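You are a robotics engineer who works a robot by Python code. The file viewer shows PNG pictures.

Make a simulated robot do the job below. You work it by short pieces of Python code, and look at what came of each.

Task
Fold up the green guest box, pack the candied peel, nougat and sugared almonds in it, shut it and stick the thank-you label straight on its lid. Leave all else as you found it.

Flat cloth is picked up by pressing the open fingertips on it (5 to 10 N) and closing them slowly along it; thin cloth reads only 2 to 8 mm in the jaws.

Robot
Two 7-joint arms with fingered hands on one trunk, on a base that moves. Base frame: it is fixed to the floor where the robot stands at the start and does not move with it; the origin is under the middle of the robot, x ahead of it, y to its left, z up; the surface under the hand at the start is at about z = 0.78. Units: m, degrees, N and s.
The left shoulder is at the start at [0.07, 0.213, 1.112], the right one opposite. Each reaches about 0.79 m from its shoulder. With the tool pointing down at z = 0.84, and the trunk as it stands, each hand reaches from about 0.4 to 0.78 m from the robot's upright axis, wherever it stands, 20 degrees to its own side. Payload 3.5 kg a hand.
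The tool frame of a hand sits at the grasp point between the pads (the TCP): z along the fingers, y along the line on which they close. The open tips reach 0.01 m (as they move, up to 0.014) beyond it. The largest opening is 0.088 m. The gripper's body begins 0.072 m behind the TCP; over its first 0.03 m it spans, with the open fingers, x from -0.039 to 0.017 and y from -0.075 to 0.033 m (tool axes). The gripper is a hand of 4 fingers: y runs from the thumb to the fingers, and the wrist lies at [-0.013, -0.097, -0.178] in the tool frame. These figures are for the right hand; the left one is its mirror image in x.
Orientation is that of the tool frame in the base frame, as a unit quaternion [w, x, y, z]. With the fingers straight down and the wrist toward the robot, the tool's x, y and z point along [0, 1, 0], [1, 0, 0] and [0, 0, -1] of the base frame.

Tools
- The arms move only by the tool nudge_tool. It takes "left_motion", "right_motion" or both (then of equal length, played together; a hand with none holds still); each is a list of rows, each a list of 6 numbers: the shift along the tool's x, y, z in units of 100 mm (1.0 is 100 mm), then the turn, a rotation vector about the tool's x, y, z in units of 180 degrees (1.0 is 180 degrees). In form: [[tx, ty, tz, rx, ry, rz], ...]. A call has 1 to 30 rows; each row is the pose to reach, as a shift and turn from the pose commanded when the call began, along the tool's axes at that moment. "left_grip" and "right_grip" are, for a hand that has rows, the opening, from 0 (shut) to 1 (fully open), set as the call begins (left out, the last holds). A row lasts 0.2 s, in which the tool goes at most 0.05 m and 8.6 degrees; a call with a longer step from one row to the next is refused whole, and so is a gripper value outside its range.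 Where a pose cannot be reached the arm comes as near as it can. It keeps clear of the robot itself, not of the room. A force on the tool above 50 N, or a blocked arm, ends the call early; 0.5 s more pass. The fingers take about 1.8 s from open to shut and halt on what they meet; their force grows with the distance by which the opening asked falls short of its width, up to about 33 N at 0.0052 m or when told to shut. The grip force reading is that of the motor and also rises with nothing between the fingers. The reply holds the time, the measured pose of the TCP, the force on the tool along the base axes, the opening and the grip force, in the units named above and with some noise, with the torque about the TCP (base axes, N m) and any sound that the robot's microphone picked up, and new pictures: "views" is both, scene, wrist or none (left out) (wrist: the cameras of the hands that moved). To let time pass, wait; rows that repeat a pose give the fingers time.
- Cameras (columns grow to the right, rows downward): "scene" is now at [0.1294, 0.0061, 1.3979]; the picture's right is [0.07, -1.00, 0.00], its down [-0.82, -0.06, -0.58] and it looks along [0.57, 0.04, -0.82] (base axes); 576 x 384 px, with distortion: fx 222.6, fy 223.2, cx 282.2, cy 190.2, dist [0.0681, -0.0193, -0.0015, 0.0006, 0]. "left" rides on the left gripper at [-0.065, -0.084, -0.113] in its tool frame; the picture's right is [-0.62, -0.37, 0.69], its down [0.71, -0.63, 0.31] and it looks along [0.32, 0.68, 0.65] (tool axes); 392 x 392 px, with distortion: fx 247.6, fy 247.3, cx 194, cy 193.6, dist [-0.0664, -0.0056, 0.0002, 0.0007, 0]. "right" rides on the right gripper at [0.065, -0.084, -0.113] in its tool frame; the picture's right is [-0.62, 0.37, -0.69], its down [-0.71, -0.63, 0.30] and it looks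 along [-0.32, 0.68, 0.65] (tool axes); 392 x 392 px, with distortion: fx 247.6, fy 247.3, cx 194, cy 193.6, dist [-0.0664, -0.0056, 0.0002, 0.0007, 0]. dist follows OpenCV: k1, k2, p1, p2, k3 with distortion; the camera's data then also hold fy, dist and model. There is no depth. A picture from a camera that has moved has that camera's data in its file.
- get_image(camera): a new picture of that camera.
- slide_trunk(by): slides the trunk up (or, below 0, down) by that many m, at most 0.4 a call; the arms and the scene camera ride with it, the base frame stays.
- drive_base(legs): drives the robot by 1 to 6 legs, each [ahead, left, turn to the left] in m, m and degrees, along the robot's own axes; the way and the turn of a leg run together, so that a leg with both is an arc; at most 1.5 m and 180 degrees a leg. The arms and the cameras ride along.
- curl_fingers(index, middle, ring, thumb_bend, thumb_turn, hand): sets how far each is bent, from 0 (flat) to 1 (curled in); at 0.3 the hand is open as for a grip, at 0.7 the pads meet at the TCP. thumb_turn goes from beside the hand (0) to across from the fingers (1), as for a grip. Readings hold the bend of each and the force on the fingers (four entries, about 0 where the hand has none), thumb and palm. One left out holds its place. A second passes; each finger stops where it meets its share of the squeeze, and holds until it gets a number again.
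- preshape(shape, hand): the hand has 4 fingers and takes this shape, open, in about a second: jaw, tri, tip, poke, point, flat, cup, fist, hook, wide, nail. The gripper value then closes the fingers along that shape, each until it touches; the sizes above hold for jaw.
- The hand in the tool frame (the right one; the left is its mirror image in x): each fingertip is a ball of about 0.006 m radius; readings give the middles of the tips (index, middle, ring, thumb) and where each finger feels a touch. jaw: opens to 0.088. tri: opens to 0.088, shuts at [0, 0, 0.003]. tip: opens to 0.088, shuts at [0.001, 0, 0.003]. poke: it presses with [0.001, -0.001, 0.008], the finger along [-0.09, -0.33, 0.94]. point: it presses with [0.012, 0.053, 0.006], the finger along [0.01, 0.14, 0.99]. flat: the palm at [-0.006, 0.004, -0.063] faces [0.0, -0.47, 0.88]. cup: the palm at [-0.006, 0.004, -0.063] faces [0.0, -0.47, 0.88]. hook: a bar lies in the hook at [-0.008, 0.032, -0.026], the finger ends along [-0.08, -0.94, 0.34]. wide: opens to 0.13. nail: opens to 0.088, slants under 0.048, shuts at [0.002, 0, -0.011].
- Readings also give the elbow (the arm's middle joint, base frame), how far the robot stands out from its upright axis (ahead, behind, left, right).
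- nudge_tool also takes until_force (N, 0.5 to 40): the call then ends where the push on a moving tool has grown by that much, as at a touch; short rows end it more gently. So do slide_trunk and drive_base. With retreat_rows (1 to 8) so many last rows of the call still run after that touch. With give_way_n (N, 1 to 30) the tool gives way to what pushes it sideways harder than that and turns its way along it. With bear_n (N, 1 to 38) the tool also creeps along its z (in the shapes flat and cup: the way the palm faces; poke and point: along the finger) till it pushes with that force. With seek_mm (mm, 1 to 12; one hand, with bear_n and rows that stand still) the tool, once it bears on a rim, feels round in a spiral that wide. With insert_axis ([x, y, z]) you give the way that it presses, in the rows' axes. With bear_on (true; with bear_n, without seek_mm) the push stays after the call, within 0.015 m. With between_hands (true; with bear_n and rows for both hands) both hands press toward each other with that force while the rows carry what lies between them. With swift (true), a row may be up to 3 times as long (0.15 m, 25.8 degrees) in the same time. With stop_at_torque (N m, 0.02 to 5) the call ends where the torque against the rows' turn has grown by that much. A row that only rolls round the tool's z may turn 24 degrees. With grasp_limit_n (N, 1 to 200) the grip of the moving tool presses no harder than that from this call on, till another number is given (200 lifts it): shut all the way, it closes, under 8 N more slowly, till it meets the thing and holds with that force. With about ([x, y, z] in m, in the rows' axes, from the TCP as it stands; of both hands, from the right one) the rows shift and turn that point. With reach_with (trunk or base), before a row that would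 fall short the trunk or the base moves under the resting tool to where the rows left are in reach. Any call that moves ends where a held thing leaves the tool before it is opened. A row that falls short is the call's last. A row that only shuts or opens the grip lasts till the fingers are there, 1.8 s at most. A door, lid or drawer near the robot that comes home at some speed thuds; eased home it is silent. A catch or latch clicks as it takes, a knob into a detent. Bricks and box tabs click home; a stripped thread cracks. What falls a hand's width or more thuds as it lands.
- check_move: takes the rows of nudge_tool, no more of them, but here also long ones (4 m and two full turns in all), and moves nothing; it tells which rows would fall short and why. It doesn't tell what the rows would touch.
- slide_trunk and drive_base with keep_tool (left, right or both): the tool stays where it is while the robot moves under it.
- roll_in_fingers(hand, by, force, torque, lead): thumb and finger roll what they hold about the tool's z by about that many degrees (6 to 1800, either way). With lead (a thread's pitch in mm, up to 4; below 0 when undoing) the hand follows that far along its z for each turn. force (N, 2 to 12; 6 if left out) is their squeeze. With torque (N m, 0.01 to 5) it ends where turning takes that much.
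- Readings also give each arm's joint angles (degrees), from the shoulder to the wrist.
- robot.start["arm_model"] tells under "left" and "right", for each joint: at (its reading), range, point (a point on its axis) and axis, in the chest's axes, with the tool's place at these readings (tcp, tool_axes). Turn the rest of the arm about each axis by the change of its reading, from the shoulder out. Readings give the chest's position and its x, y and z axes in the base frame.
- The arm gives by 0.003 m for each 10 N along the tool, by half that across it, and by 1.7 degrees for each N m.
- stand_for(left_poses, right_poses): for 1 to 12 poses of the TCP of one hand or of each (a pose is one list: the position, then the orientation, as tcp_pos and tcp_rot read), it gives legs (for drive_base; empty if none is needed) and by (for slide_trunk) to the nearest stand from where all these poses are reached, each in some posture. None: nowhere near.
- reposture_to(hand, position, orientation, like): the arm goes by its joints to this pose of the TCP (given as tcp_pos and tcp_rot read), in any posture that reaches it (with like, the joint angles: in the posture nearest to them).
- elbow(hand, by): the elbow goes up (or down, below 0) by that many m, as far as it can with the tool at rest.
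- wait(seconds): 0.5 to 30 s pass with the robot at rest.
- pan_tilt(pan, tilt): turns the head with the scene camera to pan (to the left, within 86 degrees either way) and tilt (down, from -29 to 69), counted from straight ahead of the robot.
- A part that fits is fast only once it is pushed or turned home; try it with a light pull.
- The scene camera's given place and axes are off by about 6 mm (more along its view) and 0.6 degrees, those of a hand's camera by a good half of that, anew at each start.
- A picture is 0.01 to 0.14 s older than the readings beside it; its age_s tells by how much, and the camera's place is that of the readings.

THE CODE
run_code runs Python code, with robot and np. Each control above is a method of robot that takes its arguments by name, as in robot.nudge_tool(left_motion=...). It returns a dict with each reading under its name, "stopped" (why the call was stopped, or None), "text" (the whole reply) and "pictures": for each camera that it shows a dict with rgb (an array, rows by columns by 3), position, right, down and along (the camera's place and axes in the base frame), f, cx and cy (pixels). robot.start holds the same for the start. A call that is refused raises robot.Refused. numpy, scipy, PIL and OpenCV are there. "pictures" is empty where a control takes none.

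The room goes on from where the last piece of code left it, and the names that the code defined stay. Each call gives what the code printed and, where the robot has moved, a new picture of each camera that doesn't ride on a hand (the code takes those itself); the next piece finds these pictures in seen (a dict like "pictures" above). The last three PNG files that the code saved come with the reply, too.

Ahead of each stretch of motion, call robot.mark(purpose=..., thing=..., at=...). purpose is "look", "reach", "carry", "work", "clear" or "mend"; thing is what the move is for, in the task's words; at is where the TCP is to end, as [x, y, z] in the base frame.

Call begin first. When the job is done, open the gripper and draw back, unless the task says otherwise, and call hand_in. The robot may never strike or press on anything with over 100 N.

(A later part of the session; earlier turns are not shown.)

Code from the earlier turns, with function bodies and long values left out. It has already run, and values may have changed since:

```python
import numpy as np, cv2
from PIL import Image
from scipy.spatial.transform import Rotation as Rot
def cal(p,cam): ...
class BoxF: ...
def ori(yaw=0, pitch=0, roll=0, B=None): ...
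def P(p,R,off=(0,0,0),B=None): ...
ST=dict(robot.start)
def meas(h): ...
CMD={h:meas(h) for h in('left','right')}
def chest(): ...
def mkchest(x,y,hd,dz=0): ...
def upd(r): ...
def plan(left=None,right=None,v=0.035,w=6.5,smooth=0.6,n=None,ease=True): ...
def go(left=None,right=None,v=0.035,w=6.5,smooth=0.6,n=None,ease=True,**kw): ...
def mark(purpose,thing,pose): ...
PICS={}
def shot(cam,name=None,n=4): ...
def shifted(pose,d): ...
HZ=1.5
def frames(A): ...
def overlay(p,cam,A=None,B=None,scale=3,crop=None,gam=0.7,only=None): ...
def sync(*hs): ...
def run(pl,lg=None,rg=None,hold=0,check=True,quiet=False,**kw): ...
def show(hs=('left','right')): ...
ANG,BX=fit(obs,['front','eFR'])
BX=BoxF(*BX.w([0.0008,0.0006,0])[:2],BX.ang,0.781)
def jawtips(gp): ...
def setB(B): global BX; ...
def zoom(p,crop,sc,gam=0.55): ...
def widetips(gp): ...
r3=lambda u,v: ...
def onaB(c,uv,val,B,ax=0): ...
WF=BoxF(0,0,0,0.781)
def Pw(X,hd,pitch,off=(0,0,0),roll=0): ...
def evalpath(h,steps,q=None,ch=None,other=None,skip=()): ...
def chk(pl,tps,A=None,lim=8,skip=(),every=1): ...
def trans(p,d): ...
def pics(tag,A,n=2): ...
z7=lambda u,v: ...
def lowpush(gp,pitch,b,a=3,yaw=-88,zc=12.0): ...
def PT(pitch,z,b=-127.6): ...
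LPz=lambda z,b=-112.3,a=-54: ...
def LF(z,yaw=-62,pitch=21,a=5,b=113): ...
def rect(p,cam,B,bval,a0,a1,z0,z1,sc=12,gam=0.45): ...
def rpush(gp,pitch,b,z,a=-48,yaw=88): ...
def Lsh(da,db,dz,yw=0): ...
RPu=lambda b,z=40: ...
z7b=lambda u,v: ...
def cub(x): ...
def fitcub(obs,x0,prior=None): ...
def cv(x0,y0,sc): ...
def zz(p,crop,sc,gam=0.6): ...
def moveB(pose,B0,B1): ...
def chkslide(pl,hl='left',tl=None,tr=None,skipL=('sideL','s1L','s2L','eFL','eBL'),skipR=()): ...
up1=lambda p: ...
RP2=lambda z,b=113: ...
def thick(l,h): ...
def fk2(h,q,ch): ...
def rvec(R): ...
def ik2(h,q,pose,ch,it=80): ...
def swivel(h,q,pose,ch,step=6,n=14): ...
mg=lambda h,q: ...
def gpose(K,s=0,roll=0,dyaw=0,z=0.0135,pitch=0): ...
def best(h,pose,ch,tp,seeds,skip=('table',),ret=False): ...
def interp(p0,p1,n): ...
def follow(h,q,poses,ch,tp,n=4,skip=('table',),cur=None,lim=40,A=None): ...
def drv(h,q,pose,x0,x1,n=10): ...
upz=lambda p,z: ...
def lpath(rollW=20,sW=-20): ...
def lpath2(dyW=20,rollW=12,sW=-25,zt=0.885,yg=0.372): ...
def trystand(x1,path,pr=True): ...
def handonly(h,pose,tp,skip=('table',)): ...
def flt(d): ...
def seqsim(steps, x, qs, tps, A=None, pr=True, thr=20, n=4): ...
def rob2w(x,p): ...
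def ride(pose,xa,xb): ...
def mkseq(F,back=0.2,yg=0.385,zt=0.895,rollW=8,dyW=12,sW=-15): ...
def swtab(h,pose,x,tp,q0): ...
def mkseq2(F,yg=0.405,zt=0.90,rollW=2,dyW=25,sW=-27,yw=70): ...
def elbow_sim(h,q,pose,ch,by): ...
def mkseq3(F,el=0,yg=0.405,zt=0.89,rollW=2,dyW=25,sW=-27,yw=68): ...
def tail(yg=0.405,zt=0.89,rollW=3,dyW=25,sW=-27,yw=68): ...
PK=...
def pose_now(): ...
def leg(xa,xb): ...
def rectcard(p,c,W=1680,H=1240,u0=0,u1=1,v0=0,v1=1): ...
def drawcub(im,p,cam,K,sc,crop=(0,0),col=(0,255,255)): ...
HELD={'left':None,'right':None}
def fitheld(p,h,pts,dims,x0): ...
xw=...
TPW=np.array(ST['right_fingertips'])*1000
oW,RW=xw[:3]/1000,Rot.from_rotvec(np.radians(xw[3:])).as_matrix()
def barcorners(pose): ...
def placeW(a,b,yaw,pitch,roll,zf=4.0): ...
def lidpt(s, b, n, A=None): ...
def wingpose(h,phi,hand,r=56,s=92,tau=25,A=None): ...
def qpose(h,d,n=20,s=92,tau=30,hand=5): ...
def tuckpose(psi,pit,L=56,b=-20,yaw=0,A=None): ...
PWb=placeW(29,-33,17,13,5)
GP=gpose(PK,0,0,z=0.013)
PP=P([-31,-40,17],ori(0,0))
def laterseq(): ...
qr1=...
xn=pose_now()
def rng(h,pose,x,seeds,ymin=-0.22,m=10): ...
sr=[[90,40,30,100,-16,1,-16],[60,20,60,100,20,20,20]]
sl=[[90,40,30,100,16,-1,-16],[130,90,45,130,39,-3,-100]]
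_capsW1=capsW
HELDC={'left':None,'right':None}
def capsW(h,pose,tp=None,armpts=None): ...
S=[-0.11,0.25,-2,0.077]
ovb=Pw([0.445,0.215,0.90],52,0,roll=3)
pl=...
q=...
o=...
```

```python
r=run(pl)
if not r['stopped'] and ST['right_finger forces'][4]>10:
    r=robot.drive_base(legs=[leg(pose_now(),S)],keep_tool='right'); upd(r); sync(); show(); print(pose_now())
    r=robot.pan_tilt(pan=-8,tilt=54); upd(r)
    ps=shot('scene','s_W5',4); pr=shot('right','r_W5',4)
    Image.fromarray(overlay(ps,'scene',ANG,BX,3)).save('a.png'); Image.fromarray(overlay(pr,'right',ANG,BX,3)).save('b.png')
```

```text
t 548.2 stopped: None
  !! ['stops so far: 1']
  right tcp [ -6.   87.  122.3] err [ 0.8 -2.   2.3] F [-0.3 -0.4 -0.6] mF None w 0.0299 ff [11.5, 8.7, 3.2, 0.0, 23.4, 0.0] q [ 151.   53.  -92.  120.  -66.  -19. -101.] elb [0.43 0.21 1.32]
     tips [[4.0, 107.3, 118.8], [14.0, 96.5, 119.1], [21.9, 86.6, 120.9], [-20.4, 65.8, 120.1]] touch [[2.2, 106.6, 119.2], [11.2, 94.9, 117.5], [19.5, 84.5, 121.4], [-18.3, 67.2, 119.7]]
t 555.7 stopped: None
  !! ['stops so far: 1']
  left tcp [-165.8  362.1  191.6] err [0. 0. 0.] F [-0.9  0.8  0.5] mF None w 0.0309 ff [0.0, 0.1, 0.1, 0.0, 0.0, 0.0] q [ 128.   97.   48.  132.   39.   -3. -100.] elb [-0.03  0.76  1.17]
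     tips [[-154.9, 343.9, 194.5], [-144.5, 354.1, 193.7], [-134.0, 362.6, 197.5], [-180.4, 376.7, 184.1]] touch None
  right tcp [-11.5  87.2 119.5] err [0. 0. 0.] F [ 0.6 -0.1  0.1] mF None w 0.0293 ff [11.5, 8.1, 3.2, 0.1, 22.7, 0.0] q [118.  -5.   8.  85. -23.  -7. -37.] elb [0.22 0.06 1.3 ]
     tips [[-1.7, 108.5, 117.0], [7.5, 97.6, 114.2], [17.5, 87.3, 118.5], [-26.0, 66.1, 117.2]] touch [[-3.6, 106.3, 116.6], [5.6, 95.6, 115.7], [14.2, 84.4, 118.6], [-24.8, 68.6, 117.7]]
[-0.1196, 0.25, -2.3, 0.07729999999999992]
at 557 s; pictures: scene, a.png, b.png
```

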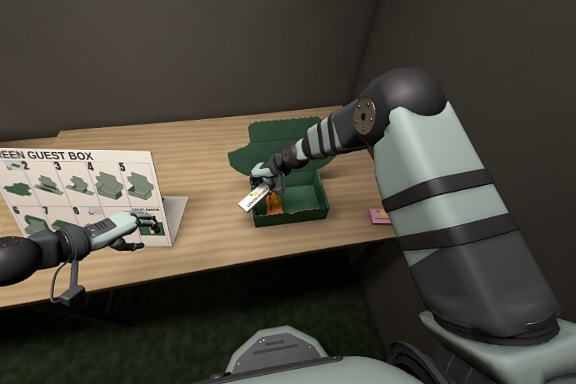

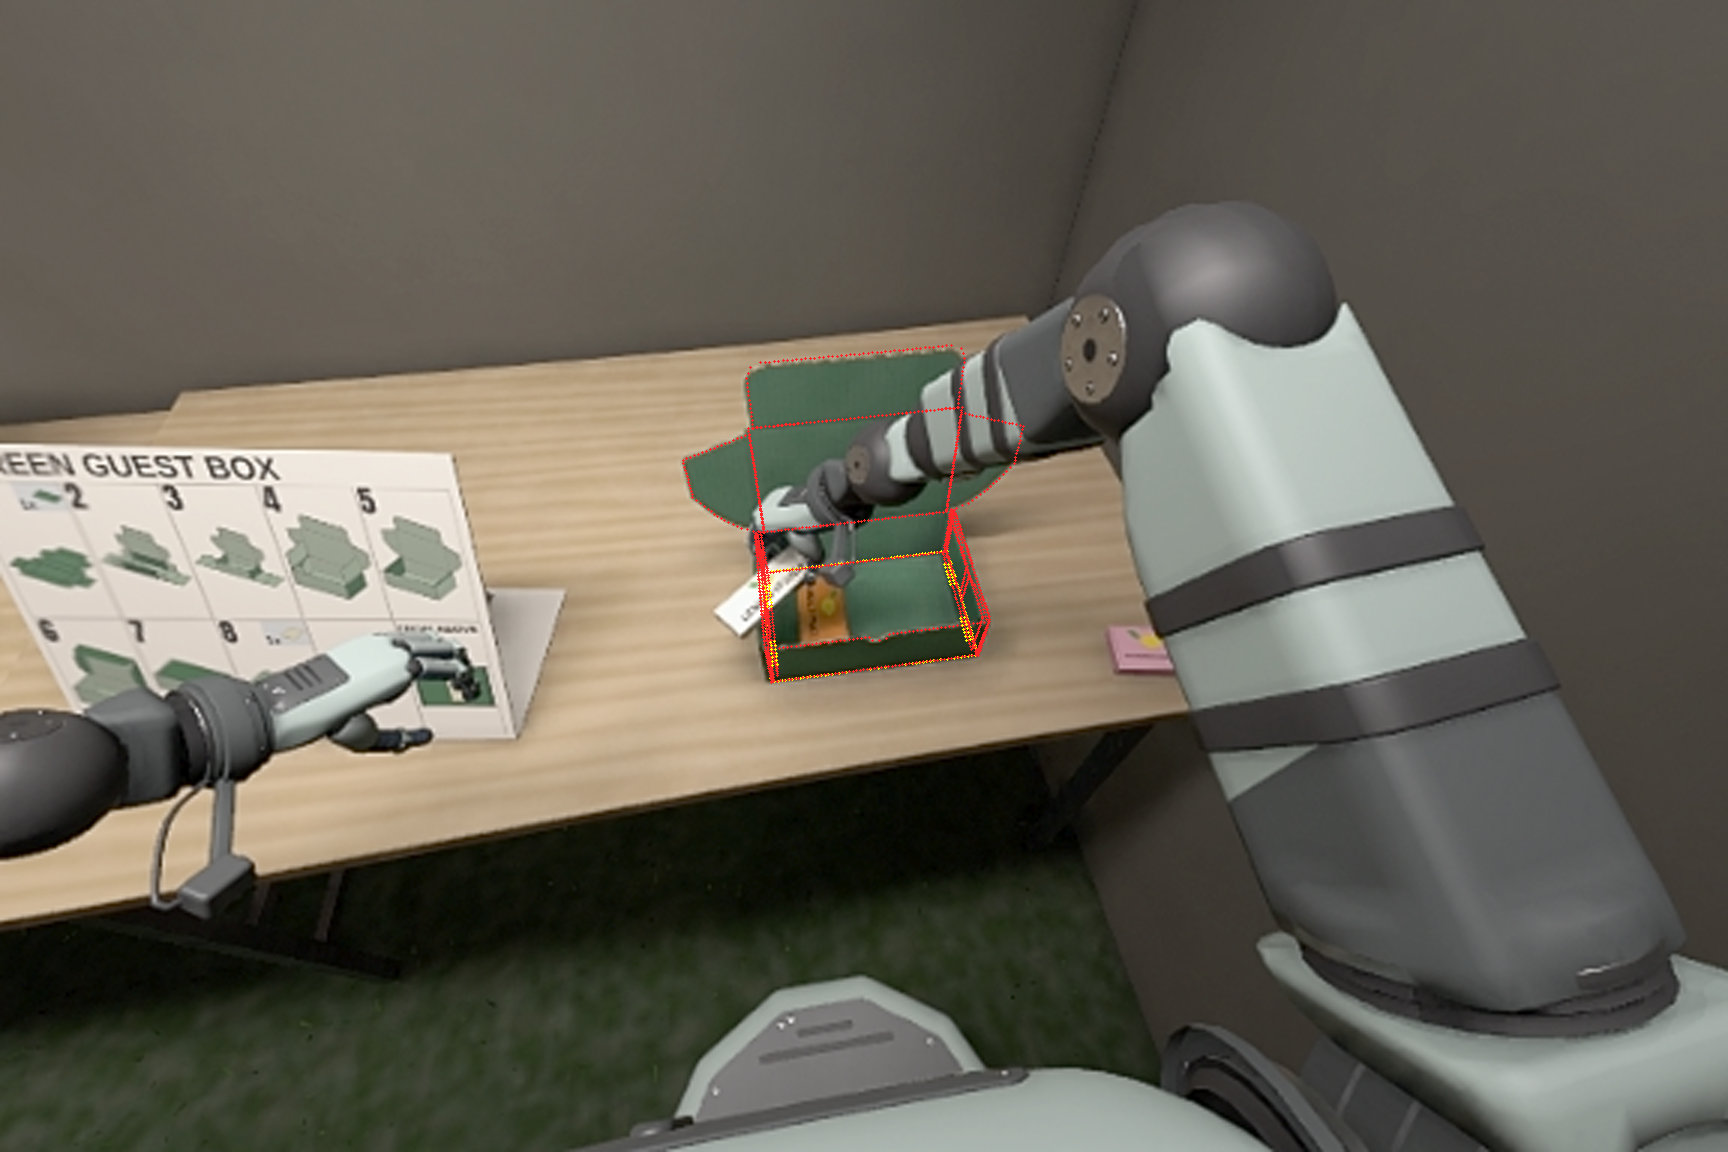

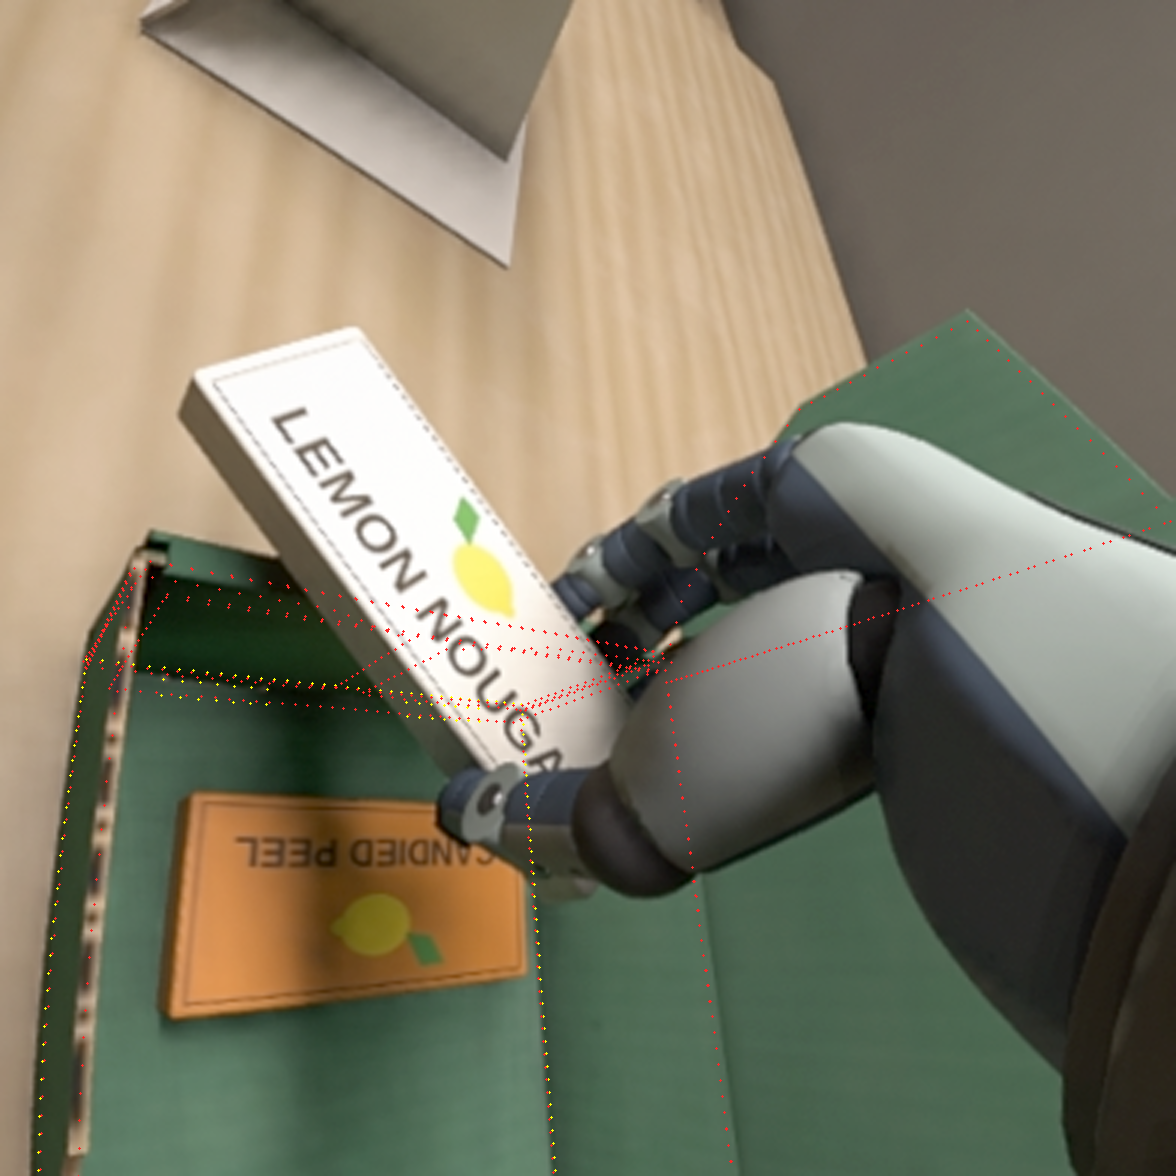

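```python
xw=fitheld(pr,'right',[((1,1,-1),r3(358,324)),((1,-1,-1),r3(194,373)),((1,-1,1),r3(177,414)),((-1,-1,1),r3(545,902)),((-1,-1,-1),r3(584,899))],(119.6,39.8,13.2),xw)
oW,RW=xw[:3]/1000,Rot.from_rotvec(np.radians(xw[3:])).as_matrix(); TPW=np.array(ST['right_fingertips'])*1000
ps=shot('scene','s_W5',10)
CR2=(215,105,355,240)
Image.fromarray(overlay(ps,'scene',ANG,BX,10,CR2)).save('a.png'); Image.fromarray(zoom(ps,CR2,10,0.7)).save('b.png')
```

```text
[24.7  5.4  5.9 -1.7 -6.1 13.8] [0.4 0.3 0.3 0.2 0.3]
at 557 s; pictures: a.png, b.png
```

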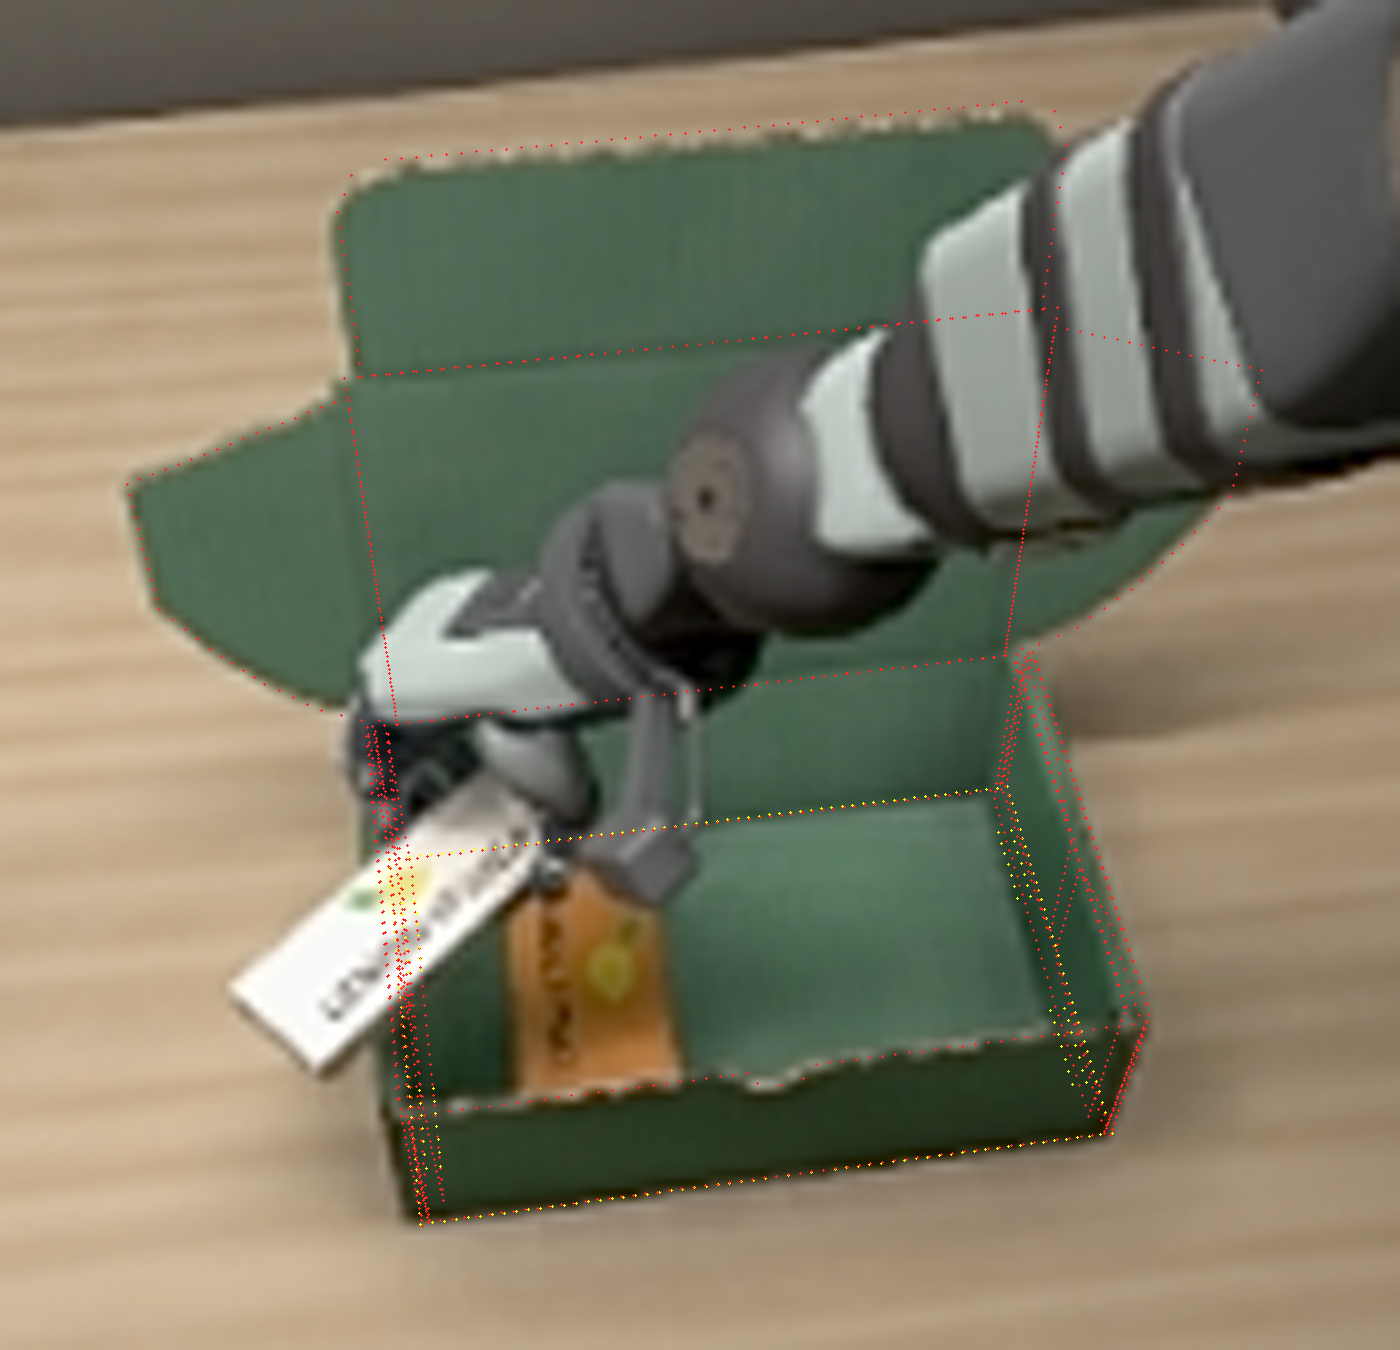

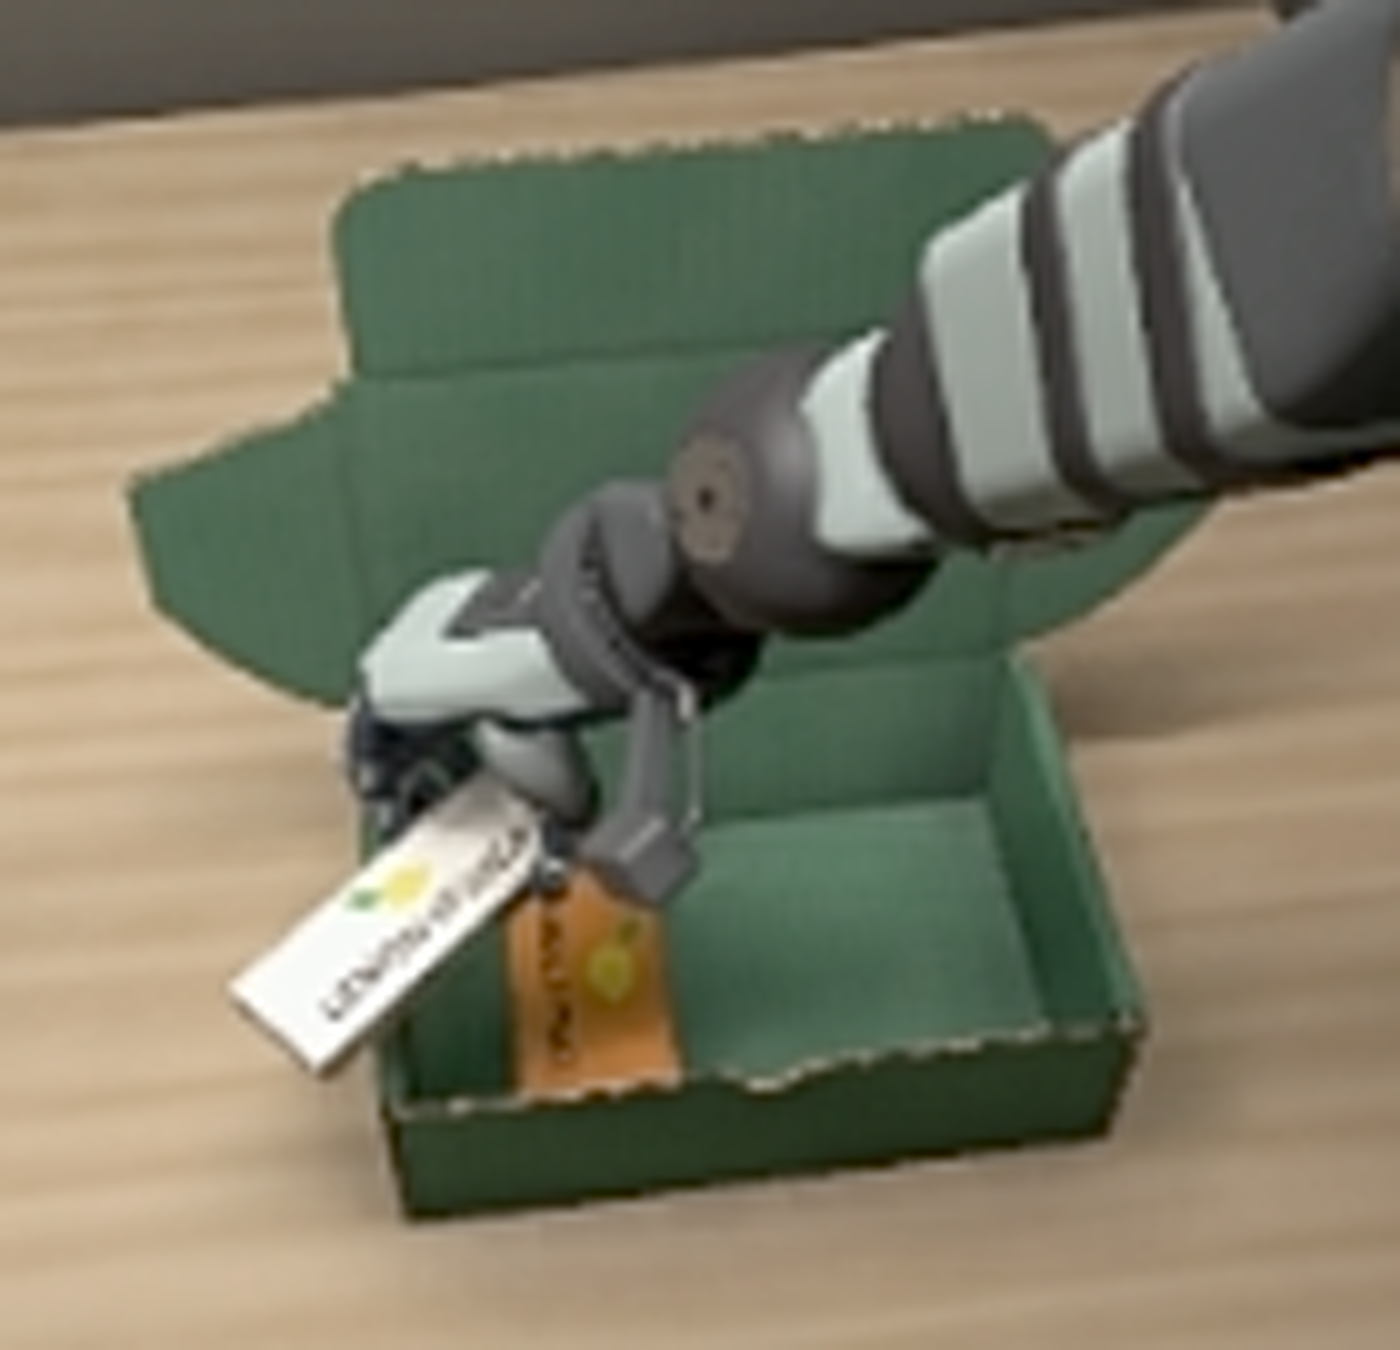

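```python
setB(BoxF(*BX.w(np.array([0,0.0025,0]))[:2],BX.ang,0.78))
z5c=cv(215,105,10)
def pics(tag,A,n=3):
    ps=shot('scene','s_'+tag,n); pr=shot('right','r_'+tag,n); pl_=shot('left','l_'+tag,n)
    Image.fromarray(overlay(ps,'scene',A,BX,10,CR2)).save('a.png')
    Image.fromarray(overlay(pr,'right',A,BX,3)).save('b.png')
    Image.fromarray(overlay(pl_,'left',A,BX,3)).save('c.png')
c=cal(pr,'right'); print([onaB(c,r3(*uv),18,BX,2).round(1) for uv in[(192,793),(170,1018),(527,973)]])
HELDC['right']=[(oW+RW@np.array([-.053,sy*.013,0]),oW+RW@np.array([.053,sy*.013,0]),0.007) for sy in(1,-1)]
PWb=placeW(28,-39,13.5,12,5.5,zf=4.5); Cn=BX.b(barcorners(PWb))*1000; print(Cn.round(1), BX.b(PWb[0]))
pl=plan(right=[shifted(PWb,[-12,25,90]),shifted(PWb,[-4,0,66]),shifted(PWb,[0,0,22])],v=0.03)
TPo=TPW+np.array([[0,3,0]]*3+[[0,-3,0]])
chk(pl,{'left':jawtips(0.35),'right':TPo},ANG,lim=16)
evalpath('right',[(PWb,TPo,ANG,'P')],skip=('base','table'))
```

```text
[array([-49.3,  78.9,  18. ]), array([-51.2,  24.1,  18. ]), array([59.2, 20.7, 18. ])]
[[ 50.2  20.4  18.4]
 [ 47.3  19.9  31.2]
 [ 11.4  21.6   9.7]
 [  8.5  21.1  22.5]
 [ 47.5 -99.1  13.2]
 [ 44.6 -99.6  26.1]
 [  8.7 -97.9   4.5]
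 [  5.8 -98.4  17.4]] [ 0.02749302 -0.06485417  0.02014864]
0  r e0.000 mg18 y0.050 | r: 
1  r e0.000 mg20 y0.040 | r: 
2  r e0.000 mg22 y0.030 | r: 
3  r e0.000 mg24 y0.020 | r: 
4  r e0.000 mg26 y0.011 | r: 
5  r e0.000 mg28 y0.002 | r: 
6  r e0.000 mg29 y-0.006 | r: 
7  r e0.000 mg31 y-0.016 | r: 
8  r e0.000 mg32 y-0.024 | r: lid/ring1:12 lid/ring2:14 s2R/held:15
9  r e0.000 mg32 y-0.024 | r: lid/ring1:8 back/ring1:9 lid/ring2:10 back/ring2:11
10  r e0.000 mg32 y-0.023 | r: back/ring1:6 lid/ring1:7 back/ring2:8 lid/ring2:9
P e0.0000 mg 34 [101  11   6  85 -17  27 -26] ymin -0.028 s2R/palm:4 s1R/palm:5 back/ring1:6 back/ring2:8 s2R/ring1:9
at 557 s; pictures: none, as the robot has not moved
```

```python
PWb=placeW(28,-42,13.5,12,2.5,zf=4.5); print((BX.b(barcorners(PWb))*1000).round(1)[::2])
evalpath('right',[(PWb,TPo,ANG,'P')],skip=('base','table'))
mark('carry','nougat',PWb)
r=go(right=[shifted(PWb,[-12,25,92]),shifted(PWb,[-4,1,68]),shifted(PWb,[0,0,20])],v=0.03)
pr=shot('right','r_W6',4); Image.fromarray(overlay(pr,'right',ANG,BX,3)).save('b.png')
```

```text
[[  50.2   17.3   13.7]
 [  11.5   18.1    4.5]
 [  47.6 -102.3   14.6]
 [   8.9 -101.5    5.4]]
P e0.0000 mg 32 [102   9   6  86 -14  29 -26] ymin -0.020 s2R/palm:5 s1R/palm:6 back/ring1:6 back/ring2:8 s2R/held:9
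t 560.4 stopped: None
  !! ['stops so far: 1']
  right tcp [ 30.  -67.7  42.8] err [2.6 0.1 3.2] F [ 0.4 -0.2 -1.5] mF None w 0.0287 ff [11.3, 7.8, 3.6, 0.0, 22.8, 0.0] q [106.   8.   3.  90. -15.  28. -24.] elb [ 0.23 -0.01  1.25]
     tips [[51.2, -57.6, 45.1], [51.9, -71.9, 41.8], [50.2, -88.0, 46.5], [5.9, -73.0, 35.7]] touch [[48.0, -57.4, 42.8], [49.0, -72.7, 41.3], [47.3, -87.6, 43.6], [8.7, -73.6, 36.3]]
at 560 s; pictures: scene, b.png
```

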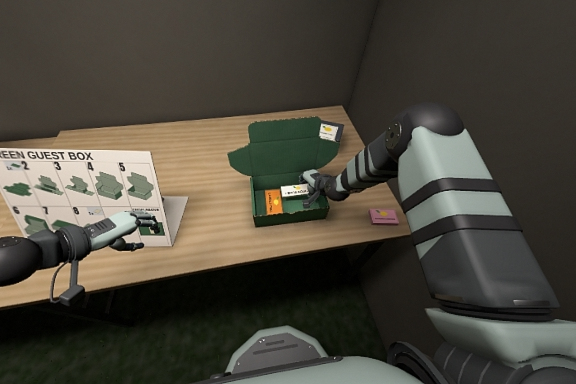

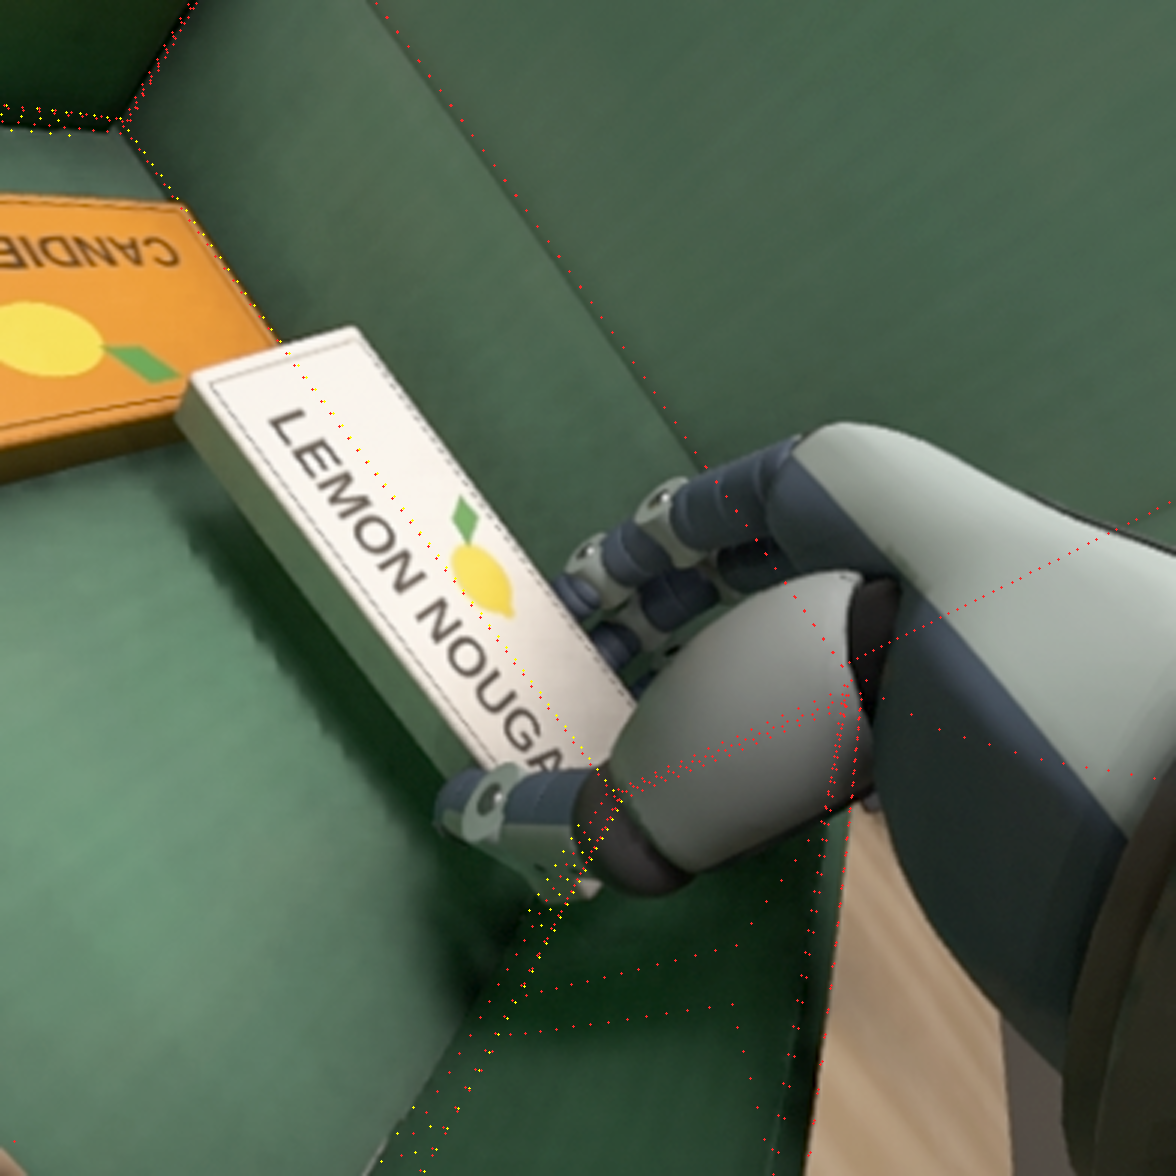

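```python
c=cal(pr,'right'); print([onaB(c,r3(*uv),18,BX,2).round(1) for uv in[(0,447),(178,402),(186,203)]],[onaB(c,r3(*uv),4,BX,2).round(1) for uv in[(0,487),(178,440),(370,1160)]])
print((BX.b(barcorners(meas('right')))*1000).round(1)[::2])
sync('right')
r=go(right=[shifted(PWb,[0,1,-0.5])],v=0.012,hold=1)
```

```text
[array([-17.6,  22. ,  18. ]), array([19.2, 22.7, 18. ]), array([58.8, 74.5, 18. ])] [array([-13.6,  21.8,   4. ]), array([25.6, 21.3,  4. ]), array([ -37.3, -108.6,    4. ])]
[[  52.5   17.4   36.7]
 [  13.8   18.1   27.5]
 [  50.3 -102.1   38. ]
 [  11.6 -101.5   28.7]]
t 561.4 stopped: None
  !! ['stops so far: 1']
  right tcp [ 25.3 -67.7  18.6] err [-2.1 -1.  -0.5] F [0.7 0.8 1.5] mF None w 0.0287 ff [11.5, 8.0, 3.6, 0.0, 22.4, 0.1] q [102.   8.   4.  87. -15.  30. -24.] elb [ 0.24 -0.01  1.22]
     tips [[46.6, -57.9, 20.9], [47.2, -72.1, 17.6], [47.0, -88.0, 21.5], [1.2, -72.8, 11.6]] touch [[43.7, -57.6, 18.9], [44.4, -72.4, 17.4], [43.4, -87.8, 20.7], [3.6, -73.9, 11.9]]
at 561 s; pictures: scene
```

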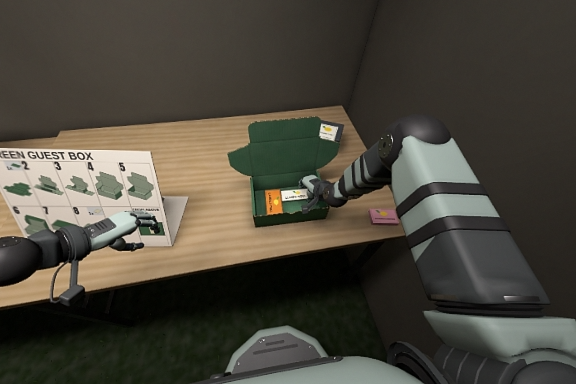

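```python
c0=shifted(CMD['right'],[4,1,0])
r=run({'right':[c0]},quiet=True)
GP=gpose(PK,0,0,z=0.0135)
mark('clear','nougat',shifted(c0,[-8,5,90]))
pl=plan(right=[shifted(c0,[-2,2,30]),shifted(c0,[-8,3,85])],v=0.03)
r=run({'right':[c0]*3+pl['right']},rg=0.365)
pr=shot('right','r_W7',4); Image.fromarray(overlay(pr,'right',ANG,BX,3)).save('b.png')
ps=shot('scene','s_W7',6); Image.fromarray(overlay(ps,'scene',ANG,BX,10,CR2)).save('a.png')
```

```text
t 564.9 stopped: None
  !! ['stops so far: 1']
  right tcp [ 20.6 -63.5 101.9] err [-2.8 -0.8 -2.2] F [0.2 0.  0.5] mF None w 0.0482 ff [0.1, 0.1, 0.1, 0.1, 0.0, 0.1] q [118.   8.   4. 100. -12.  27. -22.] elb [ 0.22 -0.01  1.3 ]
     tips [[49.4, -52.5, 104.3], [52.3, -67.0, 104.9], [54.1, -79.4, 106.1], [-8.6, -70.4, 93.6]] touch None
at 565 s; pictures: scene, b.png, a.png
```

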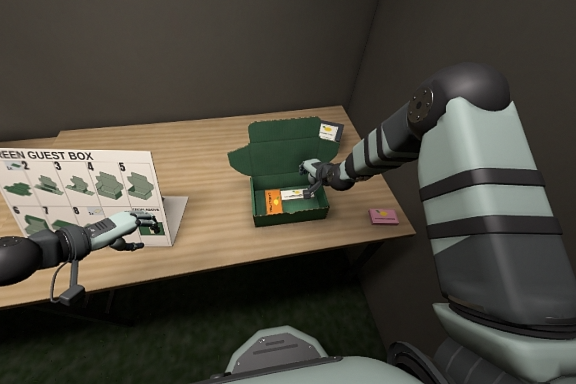

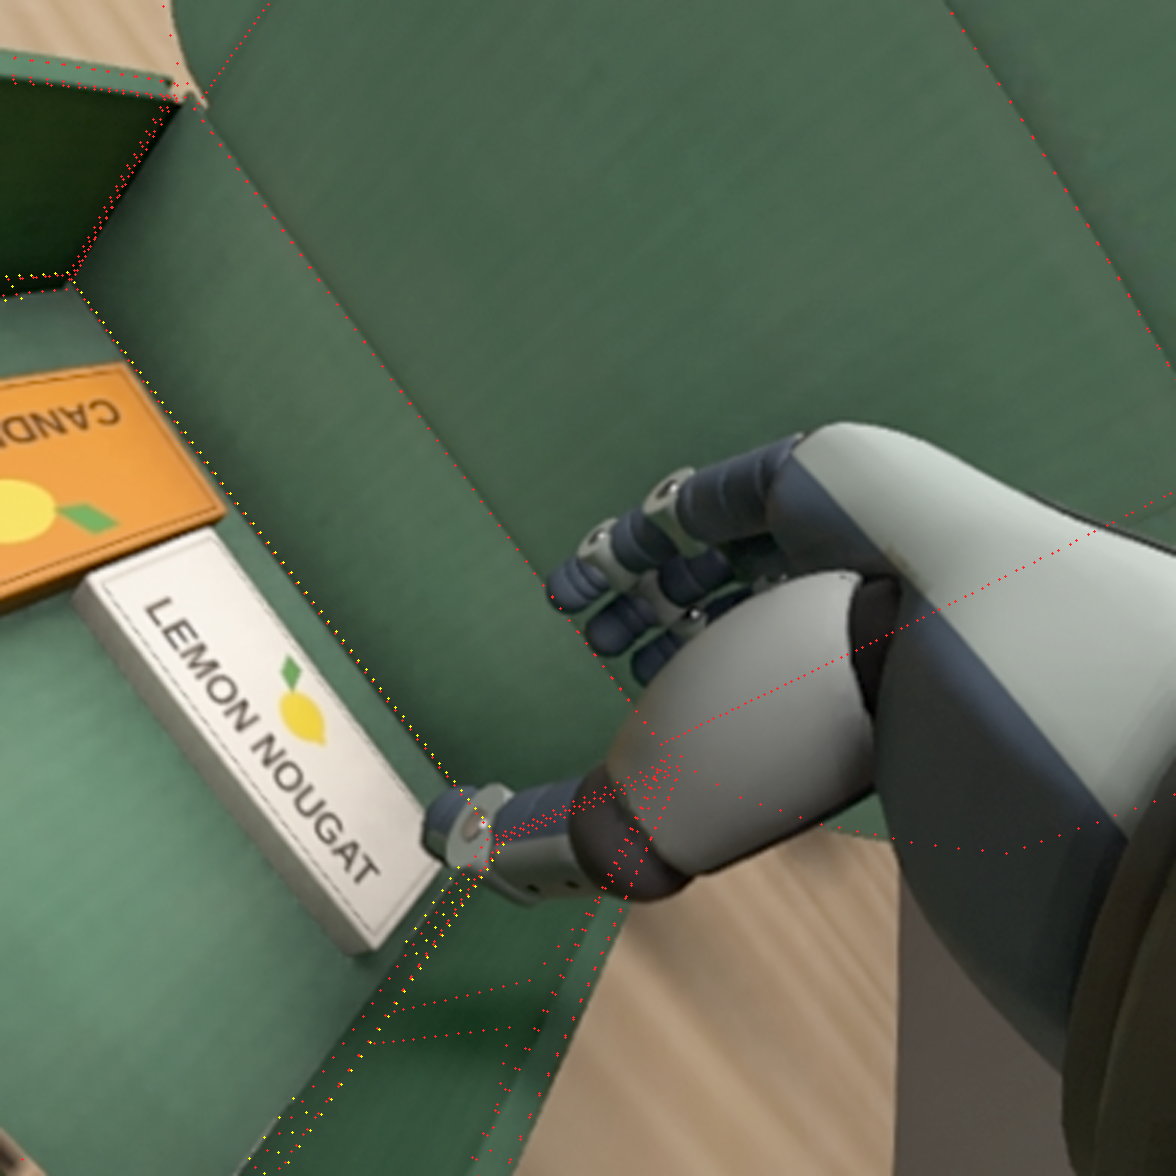

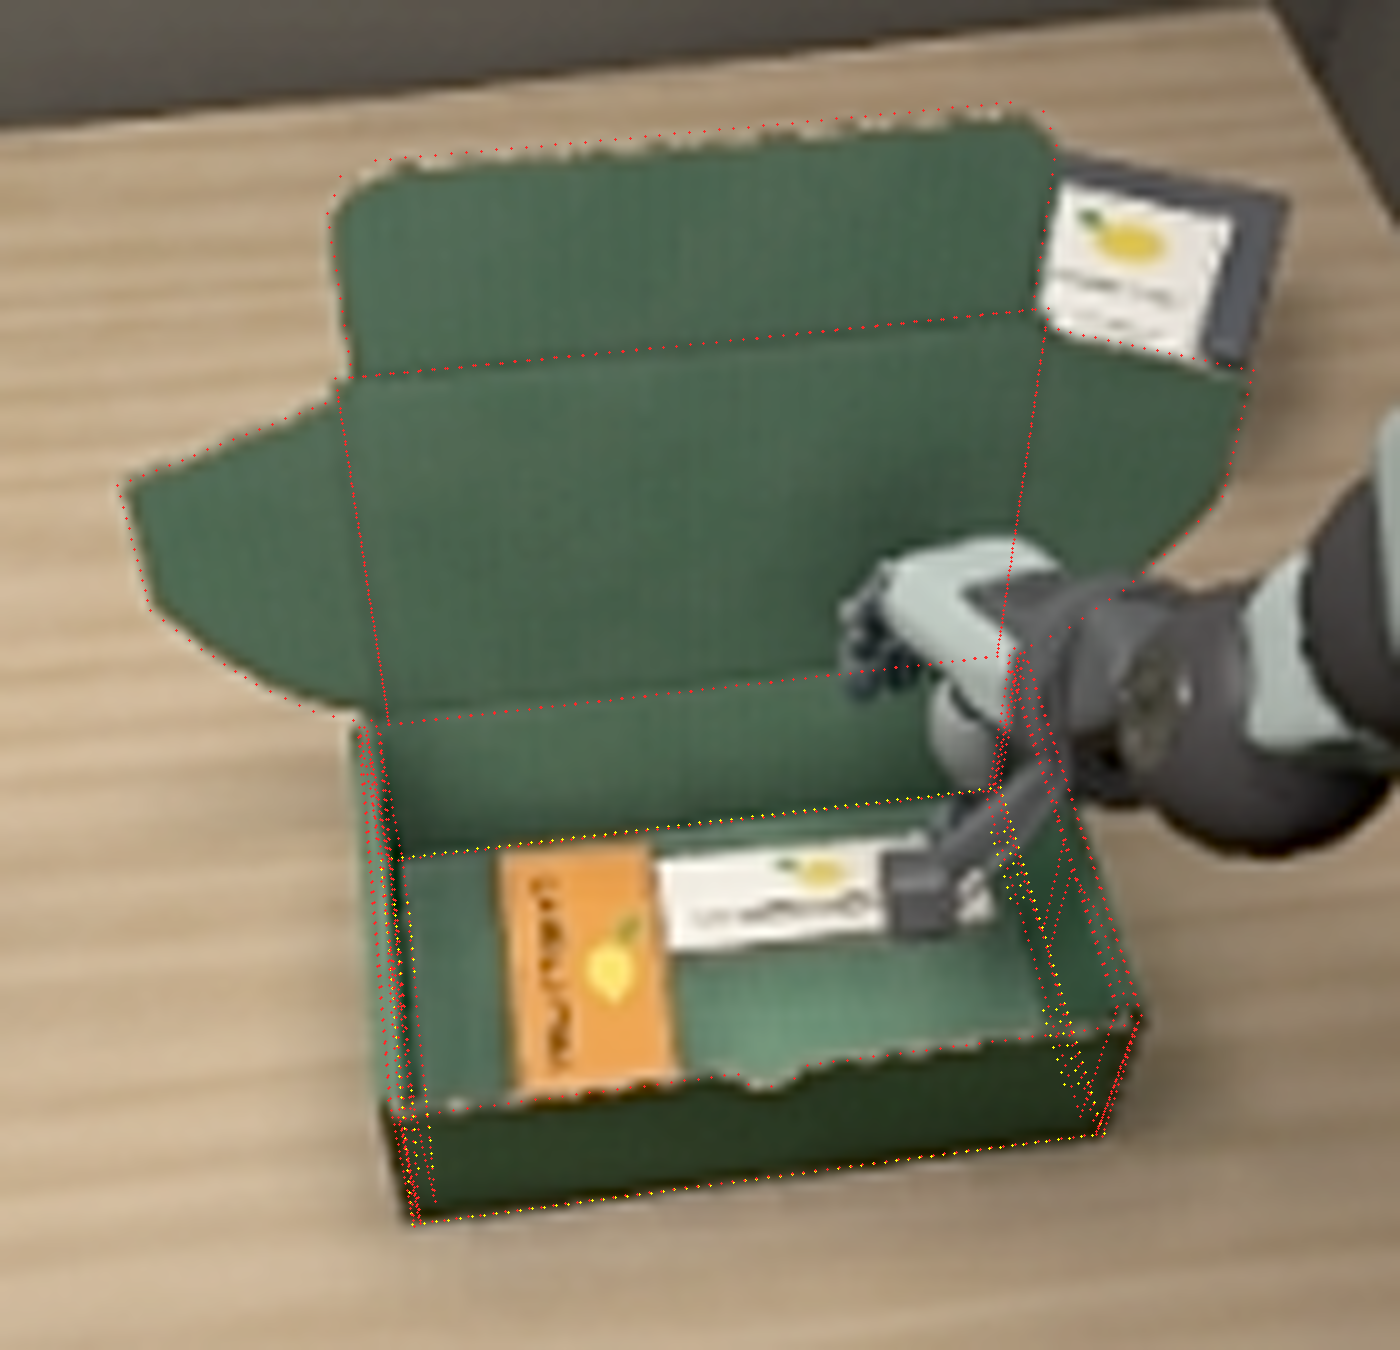

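```python
CMD['right']=shifted(CMD['right'],[-2.6,-0.4,-2.6]); HELDC['right']=None
c=cal(pr,'right'); print([onaB(c,r3(*uv),17.3,BX,2).round(1) for uv in[(86,577),(207,527),(376,950)]])
ps=PICS['s_W7']; im=zoom(ps,(360,195,410,235),20,0.8); drawcub(im,ps,'scene',PK,20,(360,195)); Image.fromarray(im).save('a.png')
GP=gpose(PK,0,0,z=0.0135)
pl=plan(right=[P([-25,-150,110],ori(2,6)),upz(GP,0.04)],v=0.04)
chk(pl,{'left':jawtips(0.35),'right':widetips(0.54)},ANG,lim=16)
```

```text
[array([10.1, 18.8, 17.3]), array([48.8, 18.4, 17.3]), array([   7.4, -100.1,   17.3])]
0  r e0.000 mg31 y-0.019 | r: lid/ring2:14 lid/ring3:16
1  r e0.000 mg33 y-0.030 | r: s1R/th3:10 s2R/th3:12 sideR/th3:12 eFR/th3:14
2  r e0.000 mg35 y-0.040 | r: 
3  r e0.000 mg34 y-0.065 | r: 
4  r e0.000 mg34 y-0.093 | r: 
5  r e0.000 mg35 y-0.120 | r: 
6  r e0.000 mg36 y-0.146 | r: 
7  r e0.000 mg38 y-0.172 | r: pink/th3:27 pink/idx3:31 pink/mid3:31
8  r e0.000 mg39 y-0.186 | r: pink/mid3:23 pink/idx3:23 pink/th3:23 pink/ring3:26
at 565 s; pictures: a.png
```

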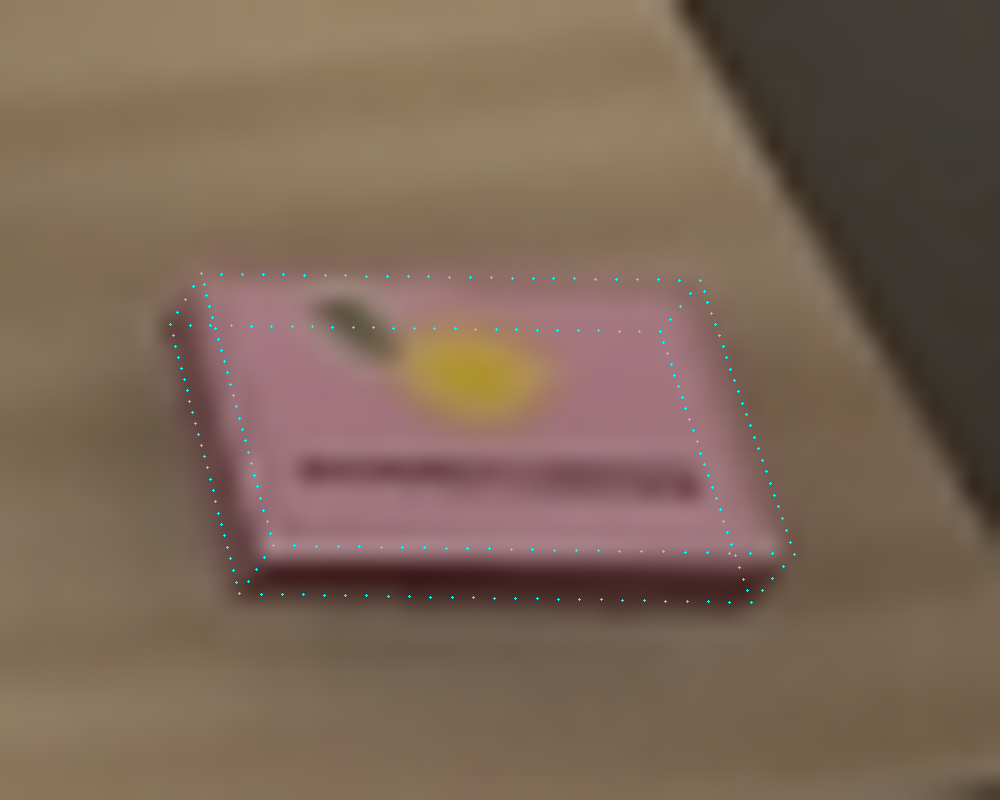

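```python
GP=gpose(PK,0,0,z=0.0145)
pl=plan(right=[P([-15,-135,118],ori(4,7)),upz(GP,0.045),GP],v=0.035)
chk(pl,{'left':jawtips(0.35),'right':widetips(0.56)},ANG,lim=14,skip=('table','pink'),every=2)
mark('reach','sugared almonds',GP)
r=run(pl,rg=0.56,hold=1)
pr=shot('right','r_P1',3); im=zoom(pr,(0,0,392,392),3,0.8); drawcub(im,pr,'right',PK,3); Image.fromarray(im).save('a.png')
```

```text
0  r e0.000 mg31 y-0.018 | r: lid/ring2:12 lid/ring3:13
2  r e0.000 mg35 y-0.036 | r: 
4  r e0.000 mg34 y-0.085 | r: 
6  r e0.000 mg35 y-0.134 | r: 
8  r e0.000 mg38 y-0.179 | r: 
10  r e0.000 mg44 y-0.188 | r: 
t 567.7 stopped: None
  !! ['stops so far: 1']
  right tcp [-104.7 -314.4   15.8] err [-1.9  0.3  0.3] F [ 0.4 -0.5 -0.6] mF None w 0.0711 ff [0.0, 0.0, 0.0, 0.0, 0.0, 0.1] q [113.  33. -16. 100. -21.  24. -30.] elb [ 0.17 -0.14  1.26]
     tips [[-63.0, -316.1, 12.1], [-64.7, -331.4, 12.8], [-65.4, -343.9, 16.3], [-146.3, -306.9, 14.5]] touch None
at 568 s; pictures: scene, a.png
```

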